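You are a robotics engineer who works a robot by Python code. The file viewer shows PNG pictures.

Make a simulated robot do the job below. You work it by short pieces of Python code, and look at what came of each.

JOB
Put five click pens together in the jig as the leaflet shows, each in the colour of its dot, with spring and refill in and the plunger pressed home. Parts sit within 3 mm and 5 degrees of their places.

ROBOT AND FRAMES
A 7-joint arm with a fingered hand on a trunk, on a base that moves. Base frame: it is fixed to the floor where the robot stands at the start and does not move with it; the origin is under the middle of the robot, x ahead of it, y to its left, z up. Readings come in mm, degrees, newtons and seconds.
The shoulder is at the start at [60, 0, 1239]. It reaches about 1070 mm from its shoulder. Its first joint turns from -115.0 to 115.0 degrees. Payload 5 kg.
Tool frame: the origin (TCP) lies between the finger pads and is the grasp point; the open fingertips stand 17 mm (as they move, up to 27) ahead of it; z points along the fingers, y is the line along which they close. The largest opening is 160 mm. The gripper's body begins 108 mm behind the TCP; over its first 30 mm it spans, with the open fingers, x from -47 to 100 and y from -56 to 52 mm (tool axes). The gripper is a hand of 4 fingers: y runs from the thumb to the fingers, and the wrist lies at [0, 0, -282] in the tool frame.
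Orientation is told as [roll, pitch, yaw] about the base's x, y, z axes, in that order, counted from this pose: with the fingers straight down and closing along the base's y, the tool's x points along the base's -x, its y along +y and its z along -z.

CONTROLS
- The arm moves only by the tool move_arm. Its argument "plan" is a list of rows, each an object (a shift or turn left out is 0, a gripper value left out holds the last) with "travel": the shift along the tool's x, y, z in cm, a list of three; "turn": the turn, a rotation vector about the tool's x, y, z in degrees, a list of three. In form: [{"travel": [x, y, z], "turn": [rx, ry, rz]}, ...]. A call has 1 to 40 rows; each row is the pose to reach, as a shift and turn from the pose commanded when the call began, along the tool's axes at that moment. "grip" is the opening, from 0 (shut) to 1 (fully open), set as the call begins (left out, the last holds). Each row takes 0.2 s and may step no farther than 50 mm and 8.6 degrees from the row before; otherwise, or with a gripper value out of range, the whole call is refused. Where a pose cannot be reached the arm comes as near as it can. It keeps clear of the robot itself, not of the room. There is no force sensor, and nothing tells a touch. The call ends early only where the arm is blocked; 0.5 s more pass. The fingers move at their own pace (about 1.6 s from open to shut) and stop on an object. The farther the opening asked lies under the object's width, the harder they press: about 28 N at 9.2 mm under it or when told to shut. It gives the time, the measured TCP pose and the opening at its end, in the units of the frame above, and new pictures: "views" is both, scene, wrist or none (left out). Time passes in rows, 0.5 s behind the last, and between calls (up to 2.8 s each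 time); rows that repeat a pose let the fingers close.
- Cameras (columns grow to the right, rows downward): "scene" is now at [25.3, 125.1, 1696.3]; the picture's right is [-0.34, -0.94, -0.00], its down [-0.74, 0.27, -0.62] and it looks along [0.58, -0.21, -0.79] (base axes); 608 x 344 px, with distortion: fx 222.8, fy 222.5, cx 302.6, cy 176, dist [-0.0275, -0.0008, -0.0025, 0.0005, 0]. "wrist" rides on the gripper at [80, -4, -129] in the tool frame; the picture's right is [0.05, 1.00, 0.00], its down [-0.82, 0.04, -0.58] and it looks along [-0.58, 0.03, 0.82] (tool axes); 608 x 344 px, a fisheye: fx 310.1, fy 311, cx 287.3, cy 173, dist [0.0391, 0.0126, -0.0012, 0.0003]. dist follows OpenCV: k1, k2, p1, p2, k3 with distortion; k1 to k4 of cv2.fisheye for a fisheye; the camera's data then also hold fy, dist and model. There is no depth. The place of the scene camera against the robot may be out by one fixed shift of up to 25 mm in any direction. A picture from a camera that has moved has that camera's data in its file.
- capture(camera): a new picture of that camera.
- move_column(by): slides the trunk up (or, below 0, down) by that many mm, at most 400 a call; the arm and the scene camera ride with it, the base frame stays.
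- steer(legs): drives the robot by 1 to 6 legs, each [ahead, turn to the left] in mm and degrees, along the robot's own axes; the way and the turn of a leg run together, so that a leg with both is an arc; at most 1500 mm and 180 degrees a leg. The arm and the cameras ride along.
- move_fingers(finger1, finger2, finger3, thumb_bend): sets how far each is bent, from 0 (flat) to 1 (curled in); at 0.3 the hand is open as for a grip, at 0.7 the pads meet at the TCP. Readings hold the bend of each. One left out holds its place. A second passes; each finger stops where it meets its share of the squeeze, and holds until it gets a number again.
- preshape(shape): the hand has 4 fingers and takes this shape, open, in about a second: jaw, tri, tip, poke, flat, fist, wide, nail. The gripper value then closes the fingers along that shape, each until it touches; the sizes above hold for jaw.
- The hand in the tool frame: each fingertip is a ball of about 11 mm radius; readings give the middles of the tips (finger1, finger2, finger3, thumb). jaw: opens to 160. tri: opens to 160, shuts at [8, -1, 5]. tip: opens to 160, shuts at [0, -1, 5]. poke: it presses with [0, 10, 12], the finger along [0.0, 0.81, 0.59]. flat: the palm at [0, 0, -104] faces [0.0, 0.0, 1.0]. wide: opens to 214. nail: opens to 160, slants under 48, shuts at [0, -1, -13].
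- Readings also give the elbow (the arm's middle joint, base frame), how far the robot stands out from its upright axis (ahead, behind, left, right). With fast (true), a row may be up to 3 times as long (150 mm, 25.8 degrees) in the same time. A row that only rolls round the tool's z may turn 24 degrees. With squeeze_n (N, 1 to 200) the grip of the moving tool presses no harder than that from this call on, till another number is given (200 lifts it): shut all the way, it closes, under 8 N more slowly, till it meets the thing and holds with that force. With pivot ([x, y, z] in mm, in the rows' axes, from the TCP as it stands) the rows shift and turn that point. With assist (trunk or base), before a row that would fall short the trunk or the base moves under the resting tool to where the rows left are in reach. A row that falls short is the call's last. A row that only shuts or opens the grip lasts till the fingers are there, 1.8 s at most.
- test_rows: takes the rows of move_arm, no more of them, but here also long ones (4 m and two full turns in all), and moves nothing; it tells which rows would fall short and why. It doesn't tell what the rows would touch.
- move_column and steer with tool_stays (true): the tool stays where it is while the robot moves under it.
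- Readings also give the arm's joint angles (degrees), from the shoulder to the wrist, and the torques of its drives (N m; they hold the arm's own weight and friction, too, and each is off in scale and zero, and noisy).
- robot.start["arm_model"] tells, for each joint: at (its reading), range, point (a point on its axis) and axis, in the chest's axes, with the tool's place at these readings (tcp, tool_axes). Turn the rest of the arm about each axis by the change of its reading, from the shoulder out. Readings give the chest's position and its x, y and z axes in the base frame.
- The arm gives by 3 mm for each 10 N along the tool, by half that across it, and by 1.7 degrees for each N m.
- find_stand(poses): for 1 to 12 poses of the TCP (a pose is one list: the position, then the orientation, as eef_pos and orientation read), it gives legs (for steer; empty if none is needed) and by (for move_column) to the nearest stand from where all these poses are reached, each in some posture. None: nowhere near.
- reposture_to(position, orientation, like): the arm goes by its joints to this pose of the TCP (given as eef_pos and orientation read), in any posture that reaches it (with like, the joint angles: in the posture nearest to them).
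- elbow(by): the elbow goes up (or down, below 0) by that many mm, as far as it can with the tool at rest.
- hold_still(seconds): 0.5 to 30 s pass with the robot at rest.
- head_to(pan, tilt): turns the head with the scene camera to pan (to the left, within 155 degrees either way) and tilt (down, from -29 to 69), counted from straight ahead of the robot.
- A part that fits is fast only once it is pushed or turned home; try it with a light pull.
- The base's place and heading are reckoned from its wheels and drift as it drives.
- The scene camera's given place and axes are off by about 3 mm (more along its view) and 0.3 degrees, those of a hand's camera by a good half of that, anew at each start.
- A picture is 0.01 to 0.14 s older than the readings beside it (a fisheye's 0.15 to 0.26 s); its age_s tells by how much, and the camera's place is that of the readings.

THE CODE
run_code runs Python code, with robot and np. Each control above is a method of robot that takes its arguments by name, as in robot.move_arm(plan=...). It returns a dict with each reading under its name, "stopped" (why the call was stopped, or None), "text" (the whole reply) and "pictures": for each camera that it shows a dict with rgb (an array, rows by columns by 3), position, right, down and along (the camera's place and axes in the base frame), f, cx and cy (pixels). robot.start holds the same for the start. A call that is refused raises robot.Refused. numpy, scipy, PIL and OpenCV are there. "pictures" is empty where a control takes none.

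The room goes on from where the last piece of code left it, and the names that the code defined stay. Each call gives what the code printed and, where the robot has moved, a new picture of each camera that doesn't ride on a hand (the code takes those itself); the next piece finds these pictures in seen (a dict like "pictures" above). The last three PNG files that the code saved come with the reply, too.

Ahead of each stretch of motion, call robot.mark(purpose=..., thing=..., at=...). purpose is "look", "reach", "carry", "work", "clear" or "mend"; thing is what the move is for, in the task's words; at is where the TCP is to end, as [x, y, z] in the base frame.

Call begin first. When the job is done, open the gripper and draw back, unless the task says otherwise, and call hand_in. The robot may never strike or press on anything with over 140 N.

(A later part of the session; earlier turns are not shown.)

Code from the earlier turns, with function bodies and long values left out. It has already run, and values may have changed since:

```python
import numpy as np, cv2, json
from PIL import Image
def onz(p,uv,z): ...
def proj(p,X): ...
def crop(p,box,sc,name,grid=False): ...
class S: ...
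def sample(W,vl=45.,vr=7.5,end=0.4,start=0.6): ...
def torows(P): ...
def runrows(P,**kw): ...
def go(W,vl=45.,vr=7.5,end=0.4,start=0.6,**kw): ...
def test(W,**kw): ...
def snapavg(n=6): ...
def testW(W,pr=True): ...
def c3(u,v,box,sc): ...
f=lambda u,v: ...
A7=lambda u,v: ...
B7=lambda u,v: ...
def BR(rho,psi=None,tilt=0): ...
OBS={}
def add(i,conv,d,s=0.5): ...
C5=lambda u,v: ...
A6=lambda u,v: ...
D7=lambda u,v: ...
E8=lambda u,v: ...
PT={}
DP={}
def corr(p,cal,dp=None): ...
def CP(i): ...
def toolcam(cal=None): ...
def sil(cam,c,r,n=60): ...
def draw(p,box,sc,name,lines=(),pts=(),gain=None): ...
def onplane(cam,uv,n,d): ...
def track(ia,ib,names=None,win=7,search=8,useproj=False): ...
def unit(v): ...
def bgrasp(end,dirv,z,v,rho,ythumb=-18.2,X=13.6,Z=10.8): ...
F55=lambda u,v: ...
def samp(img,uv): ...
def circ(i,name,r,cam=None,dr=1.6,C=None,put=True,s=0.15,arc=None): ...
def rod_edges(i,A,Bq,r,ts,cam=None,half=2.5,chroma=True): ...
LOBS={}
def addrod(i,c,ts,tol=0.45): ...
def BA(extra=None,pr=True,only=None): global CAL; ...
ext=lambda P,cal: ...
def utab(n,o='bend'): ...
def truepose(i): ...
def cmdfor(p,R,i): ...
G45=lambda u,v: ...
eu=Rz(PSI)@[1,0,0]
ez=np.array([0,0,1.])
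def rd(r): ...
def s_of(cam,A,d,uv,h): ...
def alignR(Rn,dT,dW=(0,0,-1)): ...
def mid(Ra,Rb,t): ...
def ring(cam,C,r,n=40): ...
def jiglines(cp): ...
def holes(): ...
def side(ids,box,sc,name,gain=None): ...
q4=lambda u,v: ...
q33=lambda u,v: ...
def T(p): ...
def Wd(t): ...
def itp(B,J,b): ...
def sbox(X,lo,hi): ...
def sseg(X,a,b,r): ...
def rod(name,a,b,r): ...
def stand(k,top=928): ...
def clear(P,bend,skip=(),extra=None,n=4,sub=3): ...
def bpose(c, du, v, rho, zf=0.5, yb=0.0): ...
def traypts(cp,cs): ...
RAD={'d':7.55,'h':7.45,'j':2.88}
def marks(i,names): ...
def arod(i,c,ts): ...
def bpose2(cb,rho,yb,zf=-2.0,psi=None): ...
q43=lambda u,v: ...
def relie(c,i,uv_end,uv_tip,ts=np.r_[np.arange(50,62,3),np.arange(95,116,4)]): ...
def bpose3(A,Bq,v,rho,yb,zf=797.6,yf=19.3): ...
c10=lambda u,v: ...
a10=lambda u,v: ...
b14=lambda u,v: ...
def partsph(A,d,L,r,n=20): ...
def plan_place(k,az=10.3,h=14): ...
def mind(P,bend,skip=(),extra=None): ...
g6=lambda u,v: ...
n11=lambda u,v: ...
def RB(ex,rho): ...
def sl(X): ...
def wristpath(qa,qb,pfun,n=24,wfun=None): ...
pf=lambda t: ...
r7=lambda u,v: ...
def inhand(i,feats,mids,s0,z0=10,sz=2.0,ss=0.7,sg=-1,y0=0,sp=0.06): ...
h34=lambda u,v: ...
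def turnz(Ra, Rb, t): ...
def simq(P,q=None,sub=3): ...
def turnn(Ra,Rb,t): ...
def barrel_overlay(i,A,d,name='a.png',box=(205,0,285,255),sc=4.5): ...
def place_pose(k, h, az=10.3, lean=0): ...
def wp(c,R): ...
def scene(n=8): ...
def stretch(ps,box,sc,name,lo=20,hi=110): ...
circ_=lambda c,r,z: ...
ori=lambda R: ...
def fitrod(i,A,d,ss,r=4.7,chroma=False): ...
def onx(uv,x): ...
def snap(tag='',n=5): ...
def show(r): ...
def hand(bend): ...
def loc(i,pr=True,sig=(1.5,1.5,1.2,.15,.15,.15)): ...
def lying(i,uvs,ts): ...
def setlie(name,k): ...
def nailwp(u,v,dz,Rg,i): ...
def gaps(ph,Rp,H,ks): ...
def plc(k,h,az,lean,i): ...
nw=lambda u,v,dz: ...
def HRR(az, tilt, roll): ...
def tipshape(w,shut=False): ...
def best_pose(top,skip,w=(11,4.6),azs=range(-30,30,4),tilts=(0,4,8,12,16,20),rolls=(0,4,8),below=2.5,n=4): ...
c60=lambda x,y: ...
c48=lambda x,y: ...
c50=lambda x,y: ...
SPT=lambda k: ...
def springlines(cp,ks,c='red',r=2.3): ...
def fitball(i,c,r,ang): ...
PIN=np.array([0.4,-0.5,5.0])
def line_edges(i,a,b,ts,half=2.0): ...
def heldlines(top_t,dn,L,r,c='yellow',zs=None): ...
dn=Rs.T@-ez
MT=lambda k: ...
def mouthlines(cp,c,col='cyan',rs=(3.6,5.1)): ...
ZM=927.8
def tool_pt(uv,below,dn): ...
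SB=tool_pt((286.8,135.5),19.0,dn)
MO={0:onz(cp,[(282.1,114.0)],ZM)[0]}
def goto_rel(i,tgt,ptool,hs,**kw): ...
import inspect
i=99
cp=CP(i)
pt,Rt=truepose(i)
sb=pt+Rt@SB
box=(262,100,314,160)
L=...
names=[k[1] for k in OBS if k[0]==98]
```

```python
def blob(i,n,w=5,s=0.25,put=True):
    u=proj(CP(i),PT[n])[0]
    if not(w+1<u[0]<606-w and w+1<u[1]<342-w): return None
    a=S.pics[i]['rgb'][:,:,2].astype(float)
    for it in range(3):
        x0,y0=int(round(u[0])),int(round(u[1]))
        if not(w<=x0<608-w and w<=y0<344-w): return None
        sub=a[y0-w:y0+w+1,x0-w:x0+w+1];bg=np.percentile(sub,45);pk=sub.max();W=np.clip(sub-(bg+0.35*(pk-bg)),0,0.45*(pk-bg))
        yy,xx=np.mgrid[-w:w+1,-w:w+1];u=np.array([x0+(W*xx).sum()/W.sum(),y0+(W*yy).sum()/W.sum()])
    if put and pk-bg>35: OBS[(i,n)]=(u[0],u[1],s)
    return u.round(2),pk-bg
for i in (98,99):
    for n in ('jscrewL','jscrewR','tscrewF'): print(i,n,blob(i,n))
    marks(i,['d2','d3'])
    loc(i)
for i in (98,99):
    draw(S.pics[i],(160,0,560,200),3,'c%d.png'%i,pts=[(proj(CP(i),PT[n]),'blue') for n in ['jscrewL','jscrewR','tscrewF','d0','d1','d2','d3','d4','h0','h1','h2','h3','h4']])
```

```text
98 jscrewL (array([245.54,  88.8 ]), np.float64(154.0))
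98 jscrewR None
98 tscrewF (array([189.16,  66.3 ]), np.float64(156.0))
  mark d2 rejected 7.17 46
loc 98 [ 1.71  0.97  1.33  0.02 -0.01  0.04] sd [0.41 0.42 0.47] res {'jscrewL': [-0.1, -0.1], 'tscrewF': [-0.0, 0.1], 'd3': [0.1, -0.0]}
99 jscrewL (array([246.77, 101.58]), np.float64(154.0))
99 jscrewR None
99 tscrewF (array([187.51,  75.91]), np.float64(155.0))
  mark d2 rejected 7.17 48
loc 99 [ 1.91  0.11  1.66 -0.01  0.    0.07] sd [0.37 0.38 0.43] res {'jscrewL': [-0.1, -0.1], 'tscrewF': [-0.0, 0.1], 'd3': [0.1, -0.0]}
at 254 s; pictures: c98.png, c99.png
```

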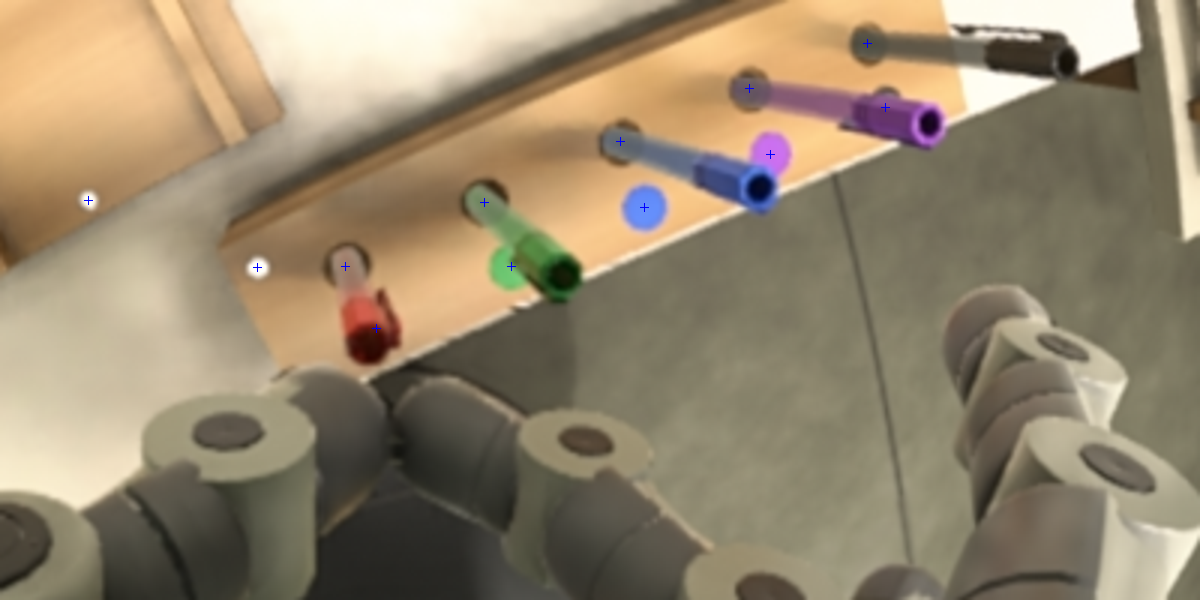

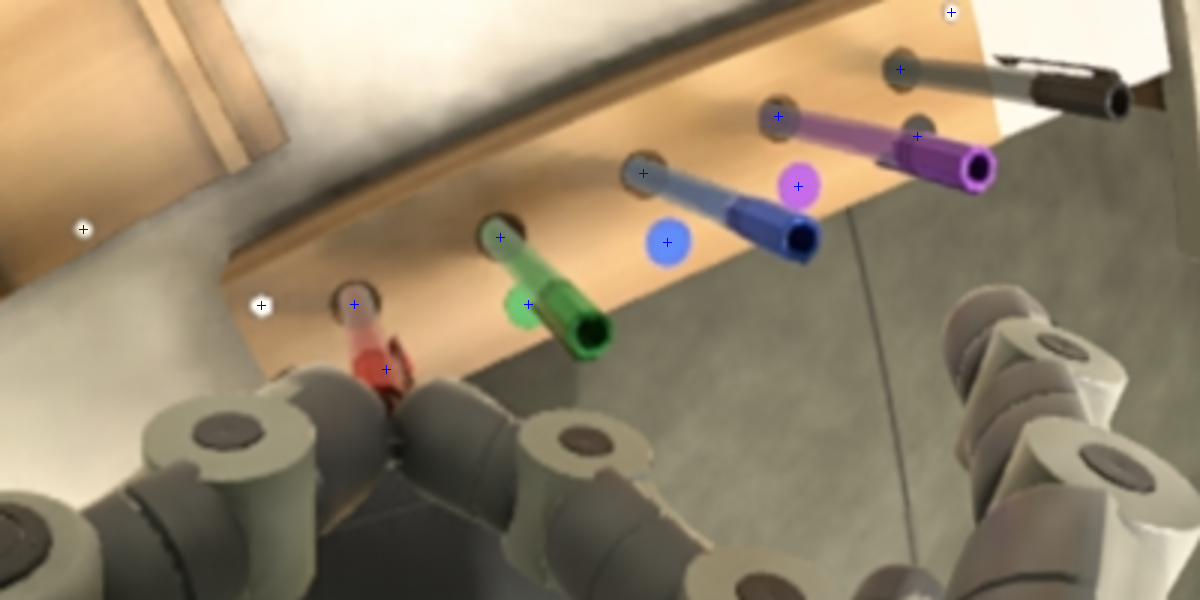

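```python
def dark(i,u,w=6,frac=0.5):
    a=S.pics[i]['rgb'].astype(float).max(2);a=cv2.resize(a,None,fx=4,fy=4,interpolation=cv2.INTER_CUBIC);u=np.array(u,float)
    for it in range(4):
        x0,y0=int(round((u[0]+.5)*4-.5)),int(round((u[1]+.5)*4-.5));W=int(w*4)
        sub=a[y0-W:y0+W+1,x0-W:x0+W+1];yy,xx=np.mgrid[-W:W+1,-W:W+1];m=xx**2+yy**2<=W*W
        lo=np.percentile(sub[m],10);hi=np.percentile(sub[m],85);th=lo+frac*(hi-lo)
        Wt=np.clip((th-sub)/(0.3*(hi-lo))+.5,0,1)*m
        u=np.array([(x0+(Wt*xx).sum()/Wt.sum()+.5)/4-.5,(y0+(Wt*yy).sum()/Wt.sum()+.5)/4-.5])
    return u,np.sqrt(Wt.sum()/np.pi)/4
for i in (98,99): 
    marks(i,['d3']); C,rr,k=circ(i,'d2',7.3,dr=2.2,put=True,s=0.2)
    loc(i)
U={98:{0:(282.5,113.5),1:(347.5,91),2:(412.5,62),3:(469.5,40)},99:{1:(356.5,109.5),2:(426.5,79),3:(486,55.5)}}
M={}
for i in U:
    for k,u in U[i].items():
        uu,r=dark(i,u,w=6.3 if k<2 else 5.8 if k==2 else 5.);M[i,k]=uu;print(i,k,uu.round(2),round(r,2),T(onz(CP(i),uu,ZM)[0])-T(PT['H%d'%k])*[1,1,0])
```

```text
loc 98 [ 1.71  0.96  1.33  0.02 -0.01  0.04] sd [0.4  0.4  0.41] res {'jscrewL': [-0.1, -0.1], 'tscrewF': [-0.0, 0.1], 'd3': [0.1, 0.0], 'd2': [0.0, -0.0]}
loc 99 [ 1.86  0.15  1.61 -0.02 -0.    0.06] sd [0.37 0.36 0.38] res {'jscrewL': [-0.1, -0.1], 'tscrewF': [-0.0, 0.1], 'd3': [0.1, -0.1], 'd2': [-0.0, 0.1]}
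98 0 [282.86 115.13] 4.83 [  1.92  -1.68 927.8 ]
98 1 [347.19  91.52] 4.85 [ -1.68   1.1  927.8 ]
98 2 [412.75  62.28] 4.08 [ -1.23  -0.79 927.8 ]
98 3 [469.37  40.65] 3.58 [ -2.4   -1.05 927.8 ]
99 1 [356.95 110.3 ] 4.81 [ -1.43   0.83 927.8 ]
99 2 [426.7  79.6] 4.27 [ -1.51  -0.8  927.8 ]
99 3 [485.79  55.64] 3.65 [ -2.43  -1.06 927.8 ]
at 254 s; pictures: none, as the robot has not moved
```

```python
c0=onz(CP(98),[(282.6,114.2)],ZM)[0];print(T(c0)-T(PT['H0'])*[1,1,0],proj(CP(98),MO[0]))
ims=[]
ims.append(draw(S.pics[98],(268,96,298,130),20,'a.png',lines=mouthlines(CP(98),c0,rs=(3.4,4.8)),gain=0.6))
i=99;cp=CP(i);pt,Rt=truepose(i);sb=pt+Rt@SB
print('SB T',T(sb),'MO',T(c0),'d tool',Rt.T@(c0+ez*(sb[2]-ZM)-sb))
L=heldlines(SB-dn*23.5,dn,23.5,2.3)+mouthlines(cp,c0,rs=(3.4,4.8))+mouthlines(cp,sb*[1,1,0]+ez*ZM,'magenta',rs=(3.4,))
ims.append(draw(S.pics[99],(272,110,302,144),20,'a.png',lines=L,gain=0.6))
o=Image.new('RGB',(1200,680));o.paste(ims[0],(0,0));o.paste(ims[1],(600,0));o.save('a.png')
side([98,99],(335,75,375,125),14,'b.png',gain=0.7)
```

```text
[  2.55  -1.79 927.8 ] [[281.68 113.88]]
SB T [ 572.96 -192.15  932.96] MO [ 571.01 -192.04  927.8 ] d tool [-1.77  0.81 -0.17]
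at 254 s; pictures: a.png, b.png
```

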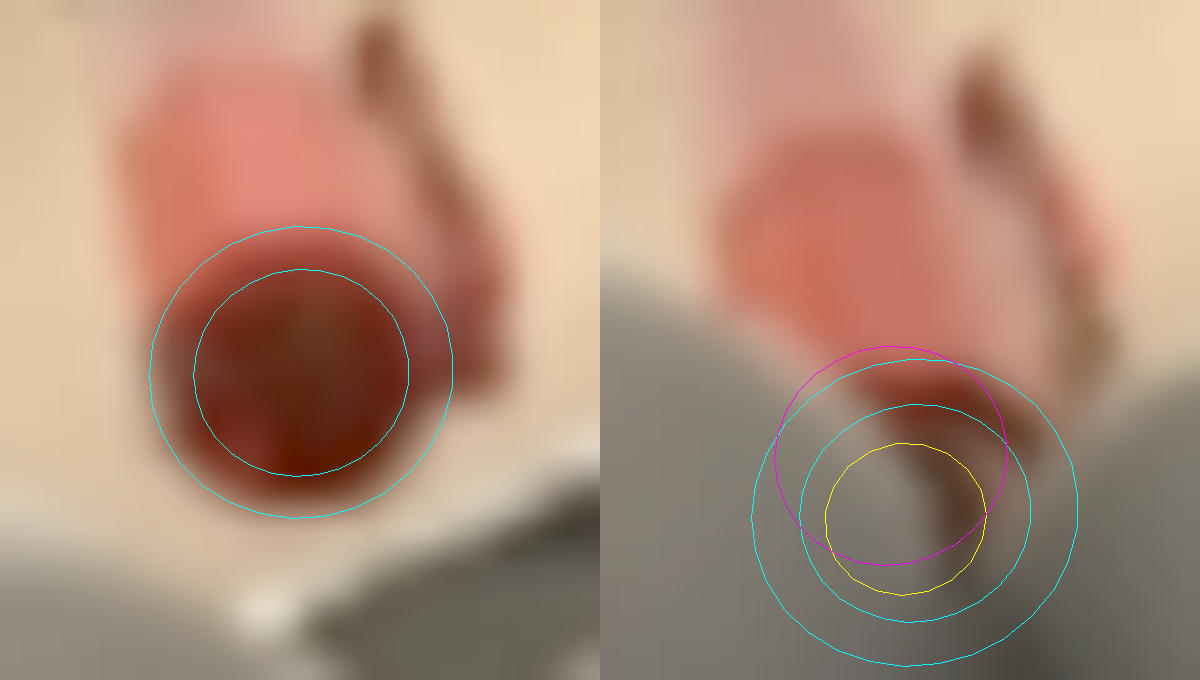

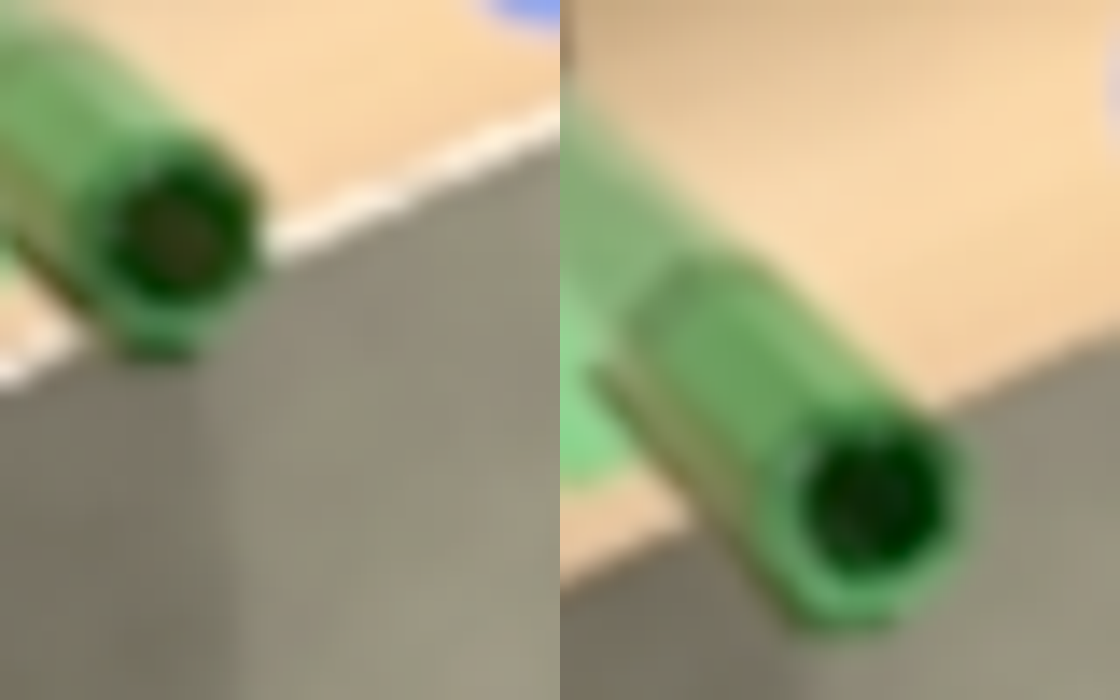

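```python
MO[0]=c0
def locjig(i,pr=True):
    DP.setdefault(i,DP.get(max([j for j in DP if j<i])).copy())
    for it in range(2):
        for n in ('jscrewL','jscrewR','tscrewF','tscrewB'): blob(i,n)
        for n in ('d0','d1','d2','d3','d4'):
            OBS.pop((i,n),None);u=proj(CP(i),PT[n])[0]
            if not(14<u[0]<594 and 12<u[1]<330): continue
            try: C,rr,k=circ(i,n,7.3,dr=2.2,put=False)
            except Exception: continue
            if abs(rr-7.35)<0.4 and k>=36: u=proj(CP(i),C)[0];OBS[(i,n)]=(u[0],u[1],0.2)
        loc(i,pr=pr and it==1)
def status(i,k,ptool):
    pt,Rt=truepose(i);sb=pt+Rt@ptool;d=MO[k]-sb;print('end above mouth %.1f'%(-d[2]),'needed shift tool',(Rt.T@(d*[1,1,0])).round(2));return sb
robot.mark(purpose='carry',thing='spring into the red barrel',at=(S.p+[0,0,-12]).tolist())
runrows(goto_rel(99,MO[0],SB,[2.0]));rd(robot.hold_still(seconds=0.5));snap('spring at red 2');i=S.i;locjig(i);sb=status(i,0,SB)
cp=CP(i);L=heldlines(SB-dn*23.5,dn,23.5,2.3)+mouthlines(cp,MO[0],rs=(3.4,4.8))+mouthlines(cp,sb*[1,1,0]+ez*ZM,'magenta',rs=(3.4,))
draw(S.pics[i],(268,110,308,160),18,'a.png',lines=L,gain=0.6)
```

```text
t 254.6 stop None T [ 570.4 -192.2  952.2] w 0.0 q [37.3, 41.0, 37.8, 112.1, -64.0, 44.4, 131.4] chest 1240.8
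   err [ 0.5 -1.5  3. ] [0.12 0.35 0.25]
t 255.1 stop None T [ 570.3 -192.4  952.4] w 0.0 q [37.3, 41.0, 37.8, 112.1, -64.0, 44.4, 131.3] chest 1240.8
   err [ 0.4 -1.7  3.2] [0.03 0.38 0.23]
   tips [[30.3, 105.1, -1.5], [-0.6, 10.2, 6.1], [-29.7, 108.0, -0.7], [-0.6, -13.0, 3.7]] [0.19, 0.7, 0.15, 0.7] tq [0.81, -22.09, 5.13, -8.11, -0.27, -0.17, 0.04]
pic 100 spring at red 2
loc 100 [ 2.77  0.15  0.86  0.07 -0.03  0.02] sd [0.37 0.36 0.49] res {'jscrewL': [0.1, -0.2], 'tscrewF': [-0.2, 0.1], 'd2': [0.1, 0.0]}
end above mouth 1.9 needed shift tool [-0.7   0.13 -0.08]
at 255 s; pictures: scene, a.png
```

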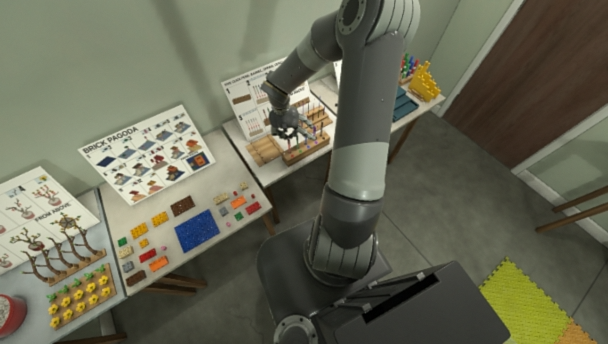

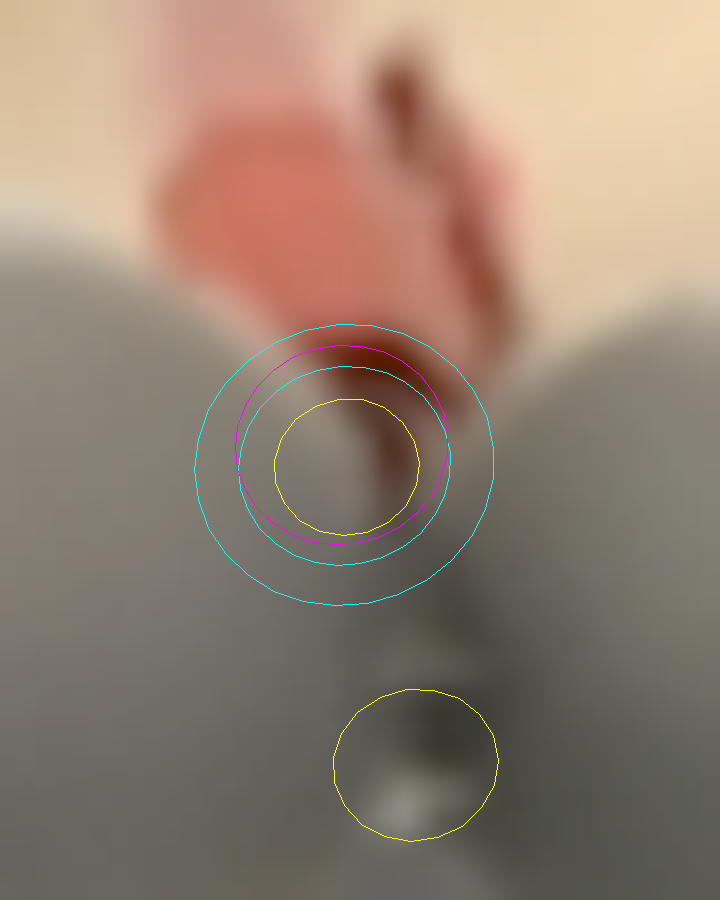

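```python
for k in (1,2,3): PT['m%d'%k]=np.mean([onz(CP(i),M[i,k],ZM)[0] for i in (98,99)],0)
def locm(i,ks,pr=True):
    for k in ks:
        u=proj(CP(i),PT['m%d'%k])[0];rp=np.linalg.norm(proj(CP(i),PT['m%d'%k]+3.4*eu)[0]-u)
        if not(10<u[0]<598 and 10<u[1]<334): continue
        uu,r=dark(i,u,w=rp*1.3);OBS[(i,'m%d'%k)]=(uu[0],uu[1],0.3)
    loc(i,pr)
locm(100,(1,2,3));status(100,0,SB)
runrows(goto_rel(100,MO[0],SB,[1.2,-1,-4.5]));rd(robot.hold_still(seconds=0.5));snap('spring in red');i=S.i;locjig(i,False);locm(i,(1,2,3));sb=status(i,0,SB)
cp=CP(i);L=heldlines(SB-dn*23.5,dn,23.5,2.3)+mouthlines(cp,MO[0],rs=(3.4,4.8))
draw(S.pics[i],(268,110,308,160),18,'a.png',lines=L,gain=0.6)
```

```text
loc 100 [ 2.76 -0.08  0.9   0.15 -0.04  0.03] sd [0.22 0.21 0.27] res {'jscrewL': [-0.0, -0.2], 'tscrewF': [-0.1, 0.1], 'd2': [0.0, 0.1], 'm1': [0.2, 0.3], 'm2': [-0.0, -0.5], 'm3': [-0.1, 0.1]}
end above mouth 2.0 needed shift tool [-0.74 -0.06 -0.1 ]
t 256.2 stop None T [ 569.9 -191.5  945.9] w 0.0 q [36.8, 41.5, 37.1, 112.3, -64.5, 43.7, 132.3] chest 1240.8
   err [ 0.6 -1.2  3.2] [0.03 0.38 0.23]
t 256.7 stop None T [ 569.5 -191.   945.9] w 0.0 q [37.5, 41.8, 38.0, 112.4, -65.6, 44.1, 132.9] chest 1240.2
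   err [ 0.1 -0.8  3.2] [0.12 0.35 0.25]
   tips [[30.3, 105.1, -1.5], [-0.6, 10.2, 6.1], [-29.7, 108.0, -0.7], [-0.6, -13.0, 3.7]] [0.19, 0.7, 0.15, 0.7] tq [0.2, -21.16, 5.72, -7.28, -0.25, -0.04, 0.08]
pic 101 spring in red
loc 101 [ 0.62 -0.65  2.03  0.18  0.13  0.15] sd [0.21 0.21 0.25] res {'jscrewL': [-0.1, -0.1], 'tscrewF': [-0.0, 0.1], 'd2': [-0.1, 0.2], 'd3': [0.2, -0.0], 'm1': [0.3, 0.4], 'm2': [-0.0, -0.8], 'm3': [-0.1, 0.0]}
end above mouth -4.7 needed shift tool [ 1.16 -0.21  0.14]
at 257 s; pictures: scene, a.png
```

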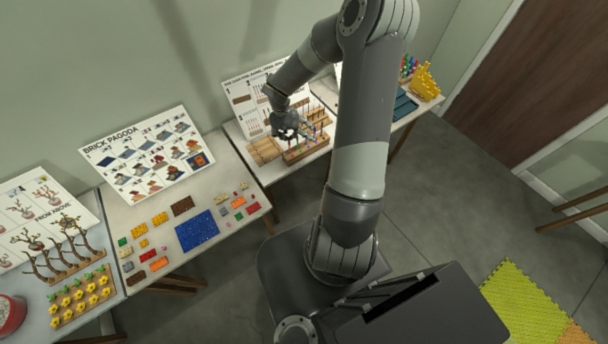

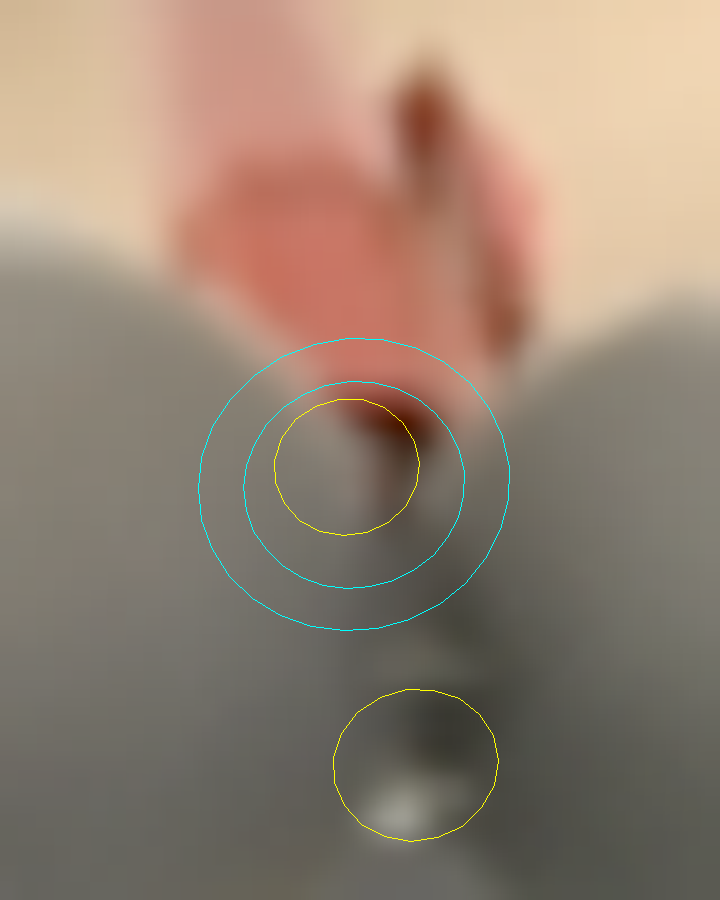

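```python
runrows([(S.p-ez*2,S.R),(S.p-ez*4,S.R)])
robot.mark(purpose='clear',thing='spring in the red barrel',at=S.p.tolist())
r=runrows([(S.p,S.R)],grip=11/160,squeeze_n=30);rd(robot.hold_still(seconds=0.5));snap('red spring released');i=S.i;locjig(i,False);locm(i,(1,2,3))
draw(S.pics[i],(258,90,318,165),12,'a.png',gain=0.7)
```

```text
t 257.6 stop None T [ 569.8 -191.   942.2] w 0.0 q [37.2, 42.3, 37.6, 112.4, -65.9, 43.7, 133.4] chest 1240.2
   err [ 0.4 -0.7  3.5] [0.03 0.38 0.23]
t 259.1 stop None T [ 569.9 -190.9  942.1] w 9.9 q [37.2, 42.3, 37.6, 112.3, -66.0, 43.7, 133.4] chest 1240.2
   err [ 0.4 -0.6  3.4] [0.03 0.38 0.23]
t 259.6 stop None T [ 569.9 -190.9  942.1] w 9.9 q [37.2, 42.3, 37.6, 112.3, -66.0, 43.7, 133.4] chest 1240.2
   err [ 0.4 -0.6  3.4] [0.03 0.38 0.23]
   tips [[30.1, 123.4, -12.4], [0.0, 15.9, 5.9], [-30.2, 122.9, -12.7], [0.3, -18.3, 4.0]] [0.02, 0.67, 0.02, 0.68] tq [0.24, -22.08, 6.43, -6.66, -0.37, -0.16, 0.2]
pic 102 red spring released
loc 102 [ 0.96  0.59  1.36  0.1  -0.01  0.03] sd [0.18 0.19 0.24] res {'jscrewL': [-0.2, -0.1], 'tscrewF': [-0.0, 0.1], 'd2': [-0.0, 0.1], 'd3': [0.1, -0.0], 'm1': [0.2, -0.1], 'm2': [-0.0, 0.2], 'm3': [-0.1, -0.1]}
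at 260 s; pictures: scene, a.png
```

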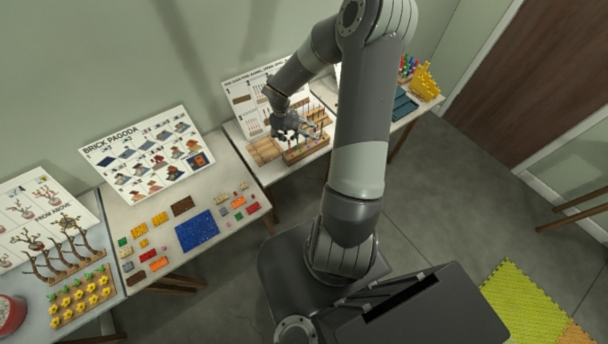

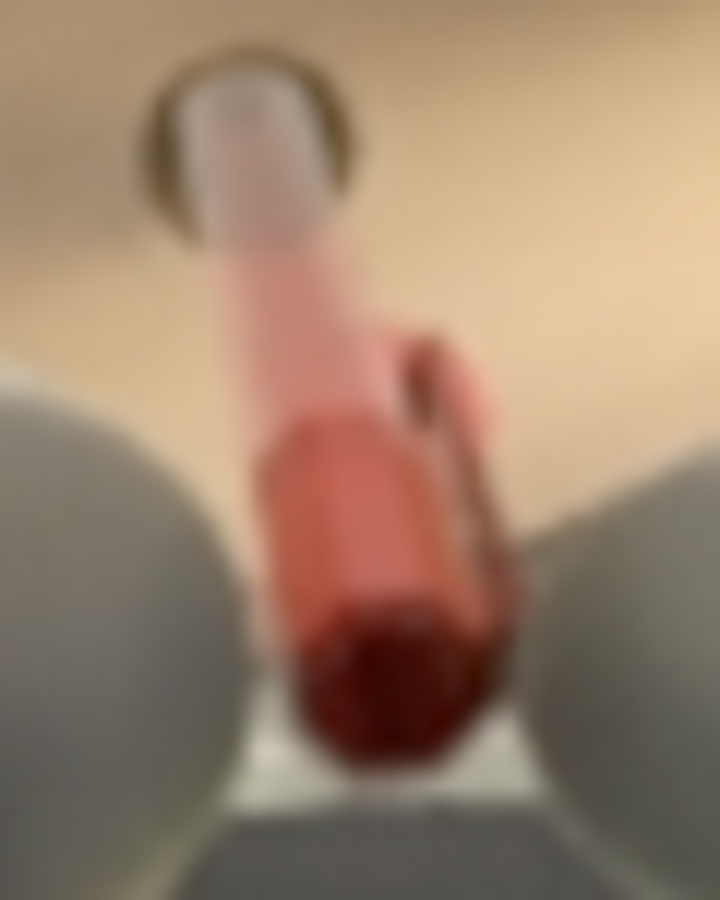

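```python
crop(S.pics[102],(150,0,608,220),2.6,'a.png')
side([101,102],(262,85,305,135),14,'b.png')
i=102
u0=(258+392/12-.5,90+690/12-.5);print(u0,T(onz(CP(i),[u0],ZM)[0])-T(PT['H0'])*[1,1,0])
for k in (1,2,3): print(k,T(PT['m%d'%k])-T(PT['H%d'%k])*[1,1,0])
print(proj(CP(i),PT['H4']*[1,1,0]+ez*ZM))
```

```text
(290.1666666666667, 147.0) [ -1.95  -1.   927.8 ]
1 [ -1.56   0.96 927.8 ]
2 [ -1.37  -0.8  927.8 ]
3 [ -2.42  -1.05 927.8 ]
[[547.43  30.58]]
at 260 s; pictures: a.png, b.png
```

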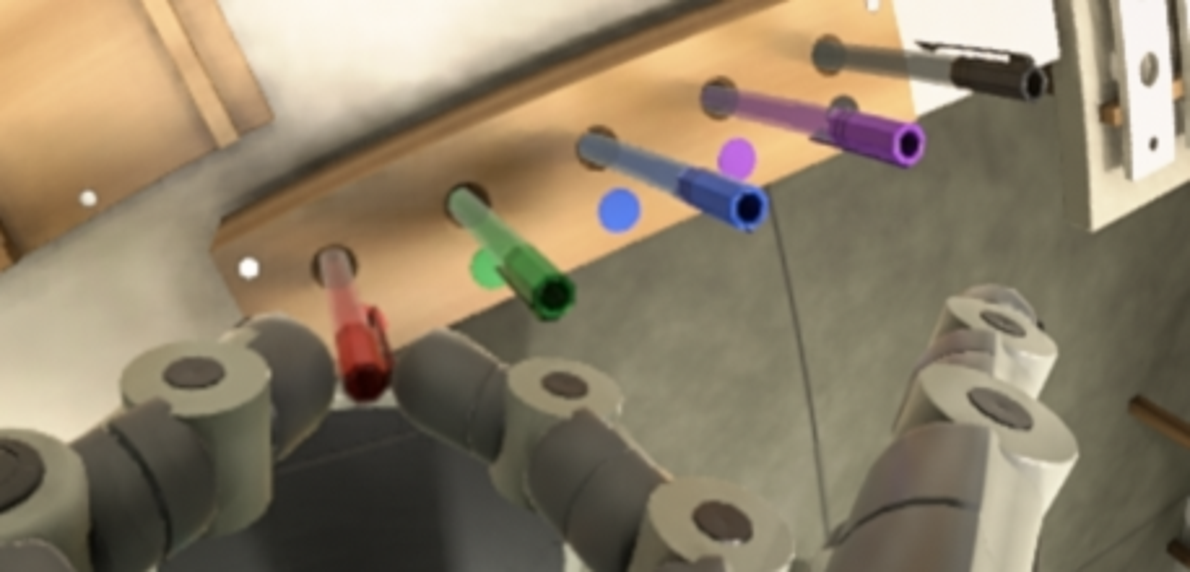

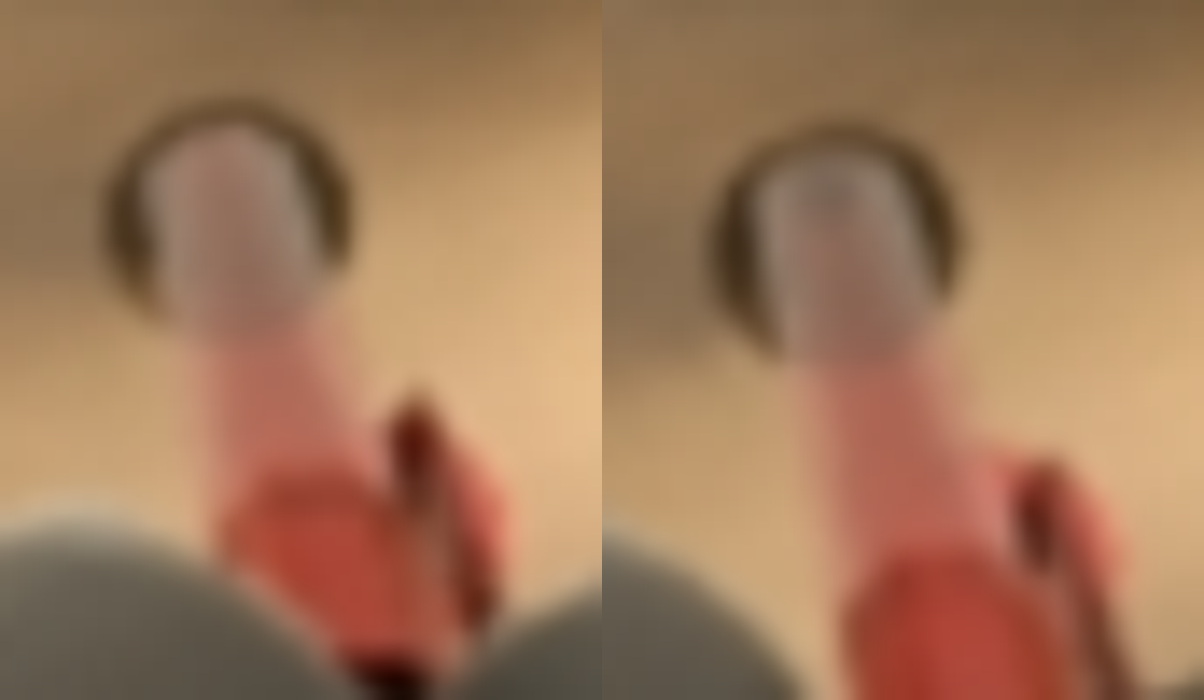

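```python
MO[0]=onz(CP(102),[u0],ZM)[0]
for k in (1,2,3): MO[k]=PT['m%d'%k].copy()
for i in (91,92,93,94,95): print(i,S.pics[i]['tag'],[(k[1],np.round(v,1).tolist()) for k,v in OBS.items() if k[0]==i],[k for k in LOBS if k[0]==i],T(S.pics[i]['cmd'][0]).round(1),T(truepose(i)[0]).round(1))
i=94
draw(S.pics[i],(0,0,608,344),2,'a.png',lines=springlines(CP(i),range(5)),pts=[(proj(CP(i),PT[n]),'blue') for n in PT])
ims=[draw(S.pics[i],(262,100,322,170),10,'b.png',lines=springlines(CP(i),[1]),gain=0.7) for i in (94,95)]
o=Image.new('RGB',(1200,700));o.paste(ims[0],(0,0));o.paste(ims[1],(600,0));o.save('b.png')
```

```text
91 hover spring1 [] [] [ 656.2 -385.3  825.9] [ 655.4 -386.   827.4]
92 hover spring1 rest [] [] [ 656.2 -385.3  825.9] [ 657.3 -385.9  828.4]
93 hover spring1 rest2 [] [] [ 656.2 -385.3  825.9] [ 657.3 -385.9  828.4]
94 hover spring1 rest3 [('rscrewR', [458.7, 62.8, 0.5]), ('jscrewR', [364.5, 255.8, 0.6])] [(94, 'rackFL', 'rackFR')] [ 656.2 -385.3  825.9] [ 657.7 -386.1  828.3]
95 at spring1 [] [] [ 654.8 -385.3  810.3] [ 657.5 -385.7  813.1]
at 260 s; pictures: a.png, b.png
```

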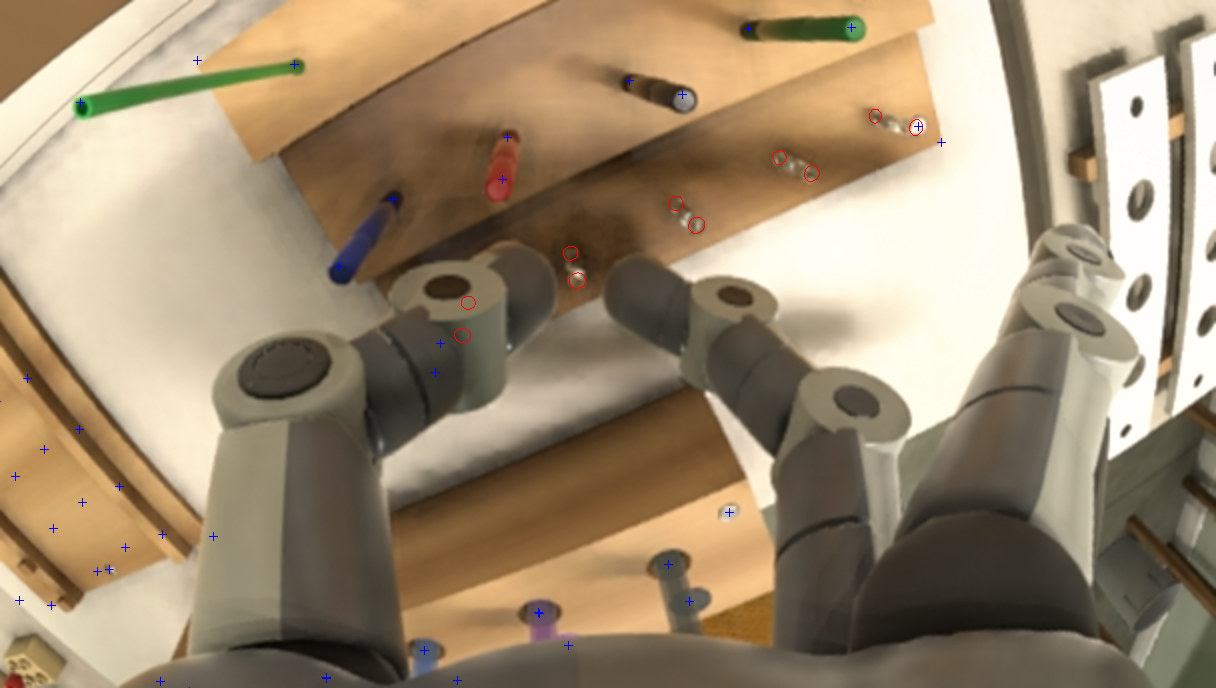

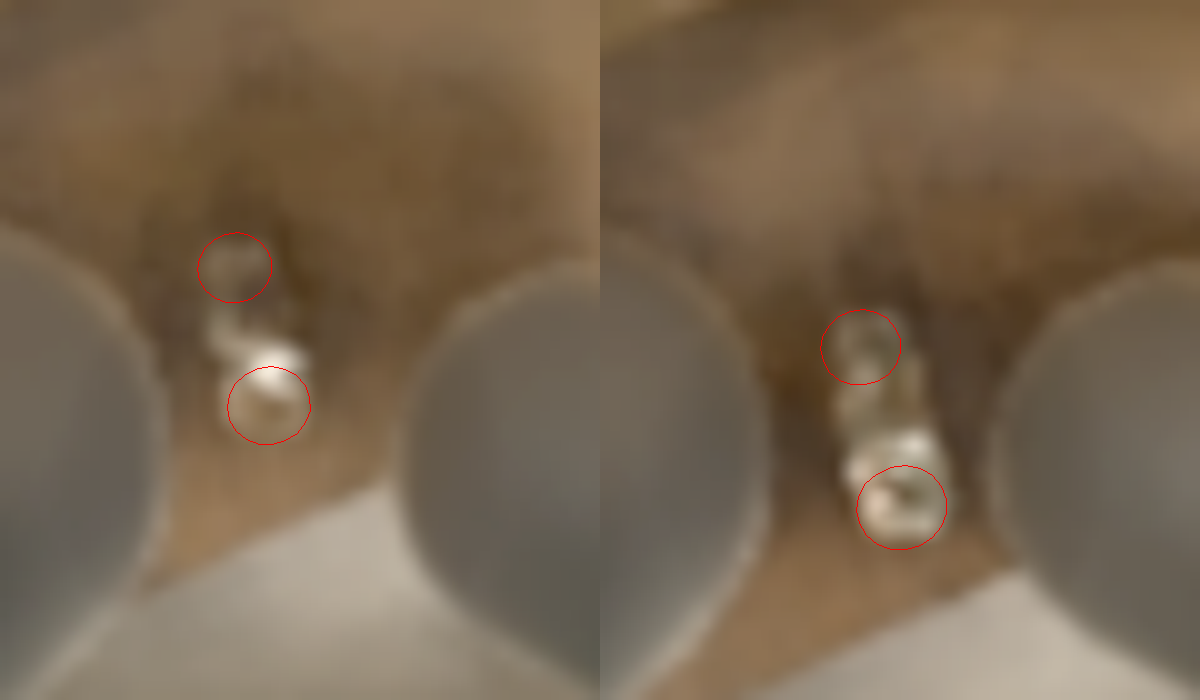

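```python
def hoverpose(top,R,below,h,off=None):
    return top-ez*below-R@PIN+ez*h-(np.array([1.3,-0.8,2.6]) if off is None else off)
def check(P,H,skip=(),extra=None):
    Q=simq(P);print('q range',Q.min(0).round(),Q.max(0).round(),'max step',np.abs(np.diff(np.vstack([S.last['joint angles'],Q]),axis=0)).max(0).round(1))
    clear(P,H,skip=skip,extra=extra)
    r=robot.test_rows(plan=torows(P));print(r['text'].split('\nfingertips')[0][:400])
print(best_pose(T(SPT(0)),('sp0',),rolls=(-4.4,),below=3,n=6))
Rs=HRR(-4,4,-4.4);ph=hoverpose(SPT(0),Rs,3,15)
W=[(S.p+ez*16,S.R),(Wd([600,-250,965]),mid(S.R,Rs,.4)),(Wd([T(ph)[0]-3,T(ph)[1]+10,925]),Rs),(ph+ez*45,Rs),(ph,Rs)]
P=sample(W);check(P,tipshape(10))
```

```text
[((7.6, 'pl3', 'f1tip'), 6, 8, -4.4), ((7.4, 'sp3', 'f1tip'), 2, 8, -4.4), ((7.1, 'pl3', 'f1tip'), 6, 4, -4.4), ((6.3, 'sp3', 'f1tip'), 2, 4, -4.4), ((5.9, 'pl2', 'f1mid'), 6, 0, -4.4), ((5.4, 'bar4', 'palm'), 6, 12, -4.4)]
q range [ 39.  41.  35.  74. -66.  47.  87.] [ 43.  70.  40. 110. -63.  61. 127.] max step [ 2.5  5.7  2.2  8.7  2.4  4.6 11.9]
8 rows; nearest: [(7.8, 'sp0', 'f2tip', 7), (8.8, 'bar0', 'thtip', 0), (17.1, 'bar1', 'f2tip', 0), (18.4, 'rack2', 'thtip', 7)]
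every row is in reach
at 260 s; pictures: scene
```

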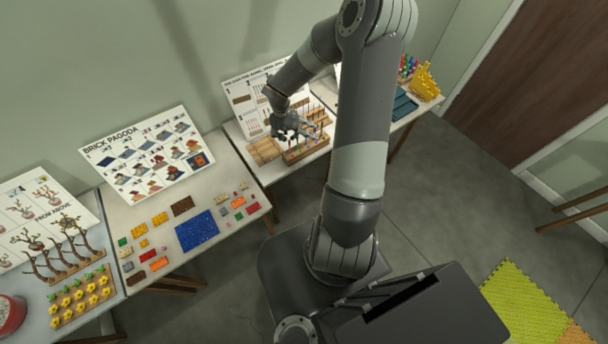

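```python
print(best_pose(T(SPT(0)),('sp0',),azs=(-6,-2,0,2),tilts=(8,),rolls=(-4.4,),below=3,n=6))
Rs=HRR(2,8,-4.4);ph=hoverpose(SPT(0),Rs,3,15)
W=[(S.p+ez*16,S.R),(Wd([600,-250,965]),mid(S.R,Rs,.4)),(Wd([T(ph)[0]-3,T(ph)[1]+10,925]),Rs),(ph+ez*45,Rs),(ph,Rs)]
P=sample(W,vl=40);check(P,tipshape(10))
assert mind(P[1:],tipshape(10),skip=('sp0','bar0'))>6
robot.mark(purpose='reach',thing='spring for the green pen',at=(ph-ez*15).tolist())
runrows(P);rd(robot.hold_still(seconds=0.5));snap('hover sp0');i=S.i
DP[i]=DP[94].copy()
draw(S.pics[i],(0,0,608,344),2,'a.png',lines=springlines(CP(i),[0,2,3,4]),pts=[(proj(CP(i),PT[n]),'blue') for n in ['rscrewL','rscrewR','jscrewL','jscrewR','tscrewF','tscrewB','h2','h3','h4','rackFL','rackFR']])
```

```text
[((7.4, 'sp3', 'f1tip'), 2, 8, -4.4), ((5.1, 'sp3', 'f1tip'), 0, 8, -4.4), ((3.3, 'sp3', 'f1tip'), -2, 8, -4.4), ((1.9, 'sp3', 'f1tip'), -6, 8, -4.4)]
q range [ 39.  41.  36.  80. -68.  46.  86.] [ 45.  69.  41. 111. -63.  54. 128.] max step [ 2.7  4.8  2.1  6.7  2.1  2.5 11.1]
9 rows; nearest: [(7.8, 'sp0', 'thtip', 8), (8.7, 'bar0', 'thtip', 0), (17.8, 'bar1', 'f2tip', 0), (19.6, 'rack2', 'thtip', 8)]
every row is in reach
t 262.5 stop None T [ 653.8 -349.8  827.9] w 9.9 q [42.0, 68.0, 35.2, 80.4, -67.3, 46.3, 90.7] chest 1240.2
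   err [-1.  -0.7  2.6] [0.23 0.29 0.12]
t 263.0 stop None T [ 653.7 -349.9  828.3] w 9.9 q [42.1, 67.9, 35.2, 80.5, -67.3, 46.2, 90.9] chest 1240.2
   err [-1.1 -0.8  3. ] [0.14 0.08 0.1 ]
   tips [[30.1, 123.4, -12.4], [0.0, 15.9, 5.9], [-29.7, 121.5, -11.4], [0.3, -18.3, 4.0]] [0.02, 0.67, 0.03, 0.68] tq [0.92, -29.59, 7.77, -7.89, -0.31, -0.32, 0.2]
pic 103 hover sp0
at 263 s; pictures: scene, a.png
```

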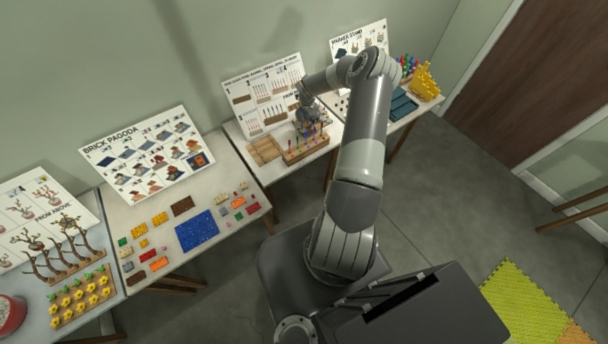

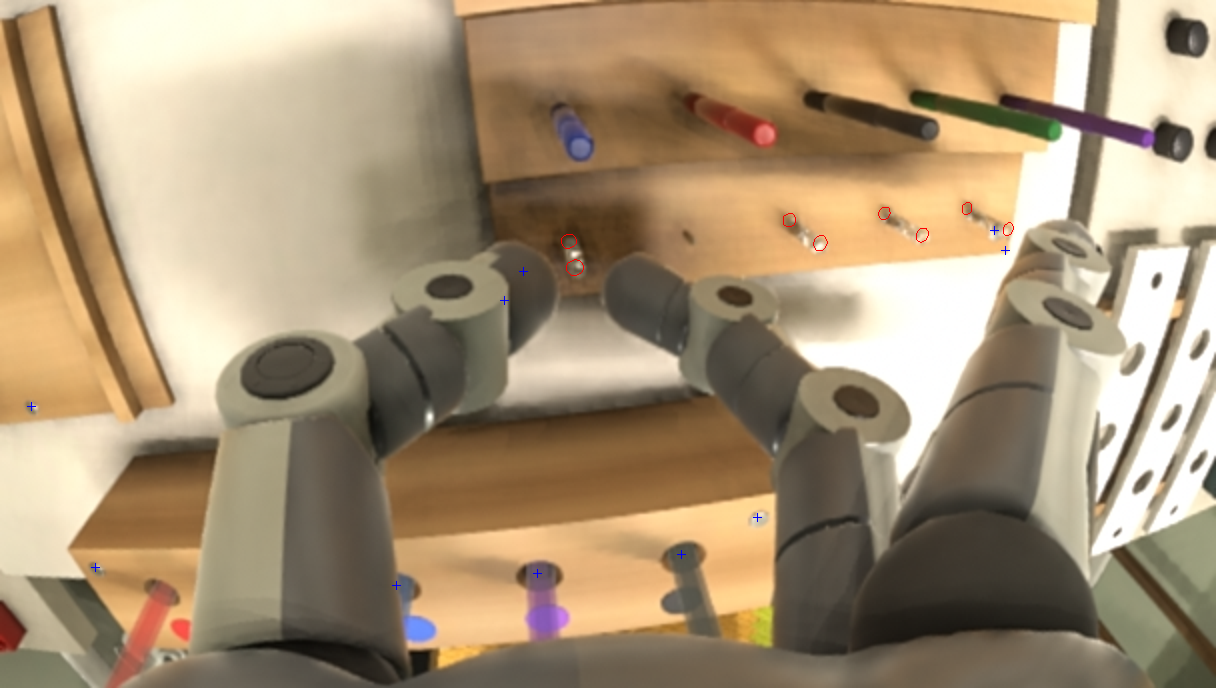

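```python
print(LOBS[(94,'rackFL','rackFR')].round(1)[[0,-1]])
i=103
for n in ('jscrewR','jscrewL','tscrewF','rscrewR'): print(n,proj(CP(i),PT[n])[0].round(1),blob(i,n,put=False,w=4))
draw(S.pics[i],(262,100,362,170),12,'a.png',lines=springlines(CP(i),[0,1])+[(proj(CP(i),np.linspace(PT['rackFL'],PT['rackFR'],30)),'cyan')],gain=0.7)
```

```text
[[361.8 119.6]
 [459.9  75.4]]
jscrewR [378.6 258.5] (array([378.27, 258.45]), np.float64(47.0))
jscrewL [ 47.3 283.6] (array([ 49.1 , 283.17]), np.float64(56.0))
tscrewF [ 15.3 203.1] (array([ 16.99, 203.2 ]), np.float64(89.0))
rscrewR [497. 115.] (array([496.91, 116.66]), np.float64(68.0))
at 263 s; pictures: a.png
```

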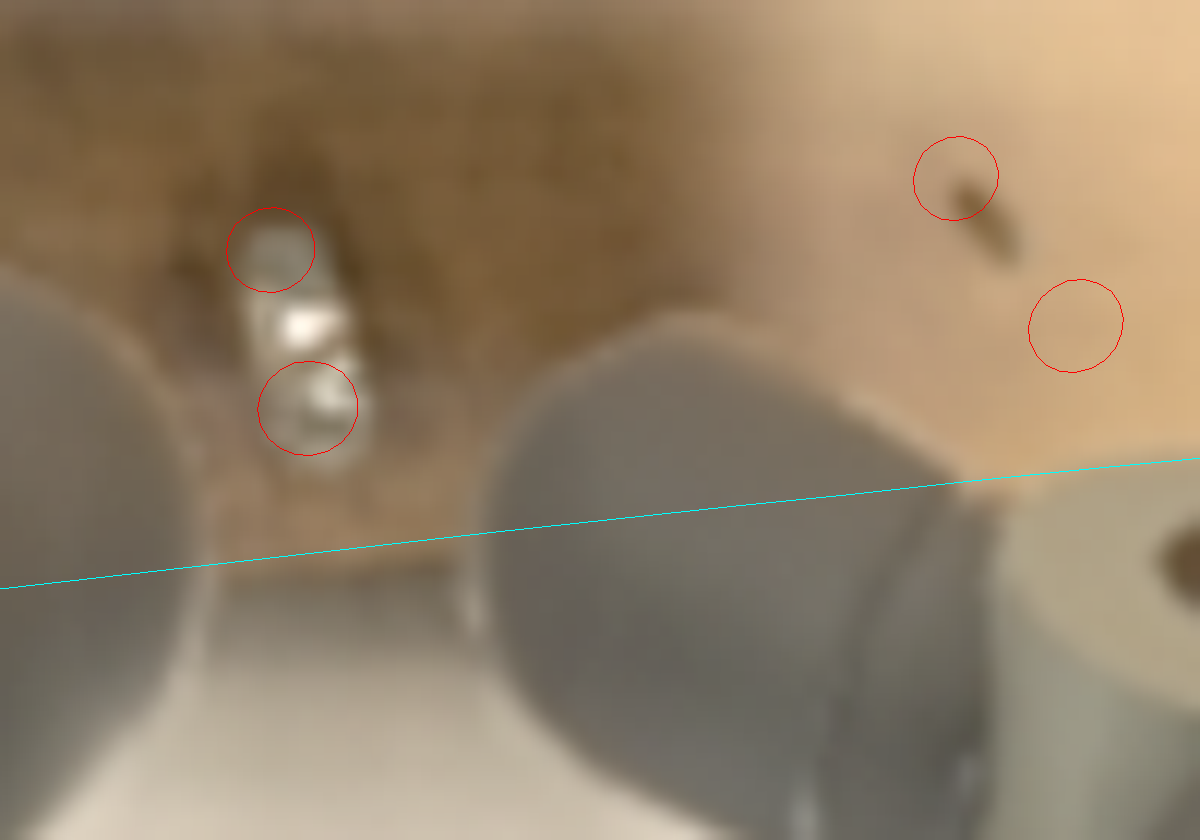

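```python
def locrack(i,blobs=('jscrewR','jscrewL','tscrewF','rscrewR','rscrewL'),ts=np.linspace(0.02,0.98,40),pr=True):
    DP.setdefault(i,DP.get(max([j for j in DP if j<i])).copy())
    for it in range(2):
        for n in blobs: blob(i,n,w=4,s=0.5)
        e=line_edges(i,'rackFL','rackFR',ts,half=2.2)
        if len(e):
            img=S.pics[i]['rgb'].astype(float);ok=[]
            for t,s_,x,y in e:
                a=samp(img,np.array([[x,y-2.5]]))[0];b=samp(img,np.array([[x,y+4]]))[0]
                ok.append(a[0]>1.3*a[2] and b[0]<1.3*b[2] and b.sum()>330)
            e=e[np.array(ok)]
            if len(e): e=e[np.abs(e[:,1]-np.median(e[:,1]))<0.6]
            LOBS[(i,'rackFL','rackFR')]=e[:,2:4]
        loc(i,pr=pr and it==1)
    return e
e=locrack(103);print(e.round(2))
i=103
draw(S.pics[i],(262,100,362,170),12,'a.png',lines=springlines(CP(i),[0,1])+[(proj(CP(i),np.linspace(PT['rackFL'],PT['rackFR'],30)),'cyan')],gain=0.7)
pt,Rt=truepose(i);print(T(pt),(Rt.T@(SPT(0)+ez*12-(pt+Rt@PIN))).round(2))
```

```text
loc 103 [3.31 0.89 1.85 0.07 0.03 0.04] sd [0.22 0.35 0.32] res {'jscrewR': [0.2, 0.4], 'jscrewL': [-0.1, 0.1], 'tscrewF': [-0.0, -0.1], 'rscrewR': [-0.2, -0.3]}
[[  0.46  -0.33 384.12 137.16]
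 [  0.49  -0.11 390.48 136.22]
 [  0.51  -0.11 396.79 135.63]
 [  0.54  -0.33 403.04 135.37]
 [  0.56  -0.11 409.14 134.48]
 [  0.59  -0.33 415.2  134.25]
 [  0.61   0.   421.1  133.23]
 [  0.64  -0.22 426.97 133.02]
 [  0.66  -0.11 432.69 132.36]
 [  0.68   0.11 438.31 131.55]
 [  0.71  -0.11 443.88 131.38]
 [  0.73   0.11 449.3  130.61]
 [  0.76  -0.11 454.68 130.46]
 [  0.78   0.11 459.9  129.71]
 [  0.81   0.11 465.05 129.28]
 [  0.83   0.11 470.1  128.87]
 [  0.86   0.11 475.06 128.47]
 [  0.88  -0.11 479.95 128.37]
 [  0.91   0.22 484.68 127.55]
 [  0.93   0.   489.38 127.47]
 [  0.96   0.33 493.92 126.68]
 [  0.98   0.22 498.43 126.47]]
[ 655.21 -349.89  830.26] [0.53 0.2  2.46]
at 263 s; pictures: a.png
```

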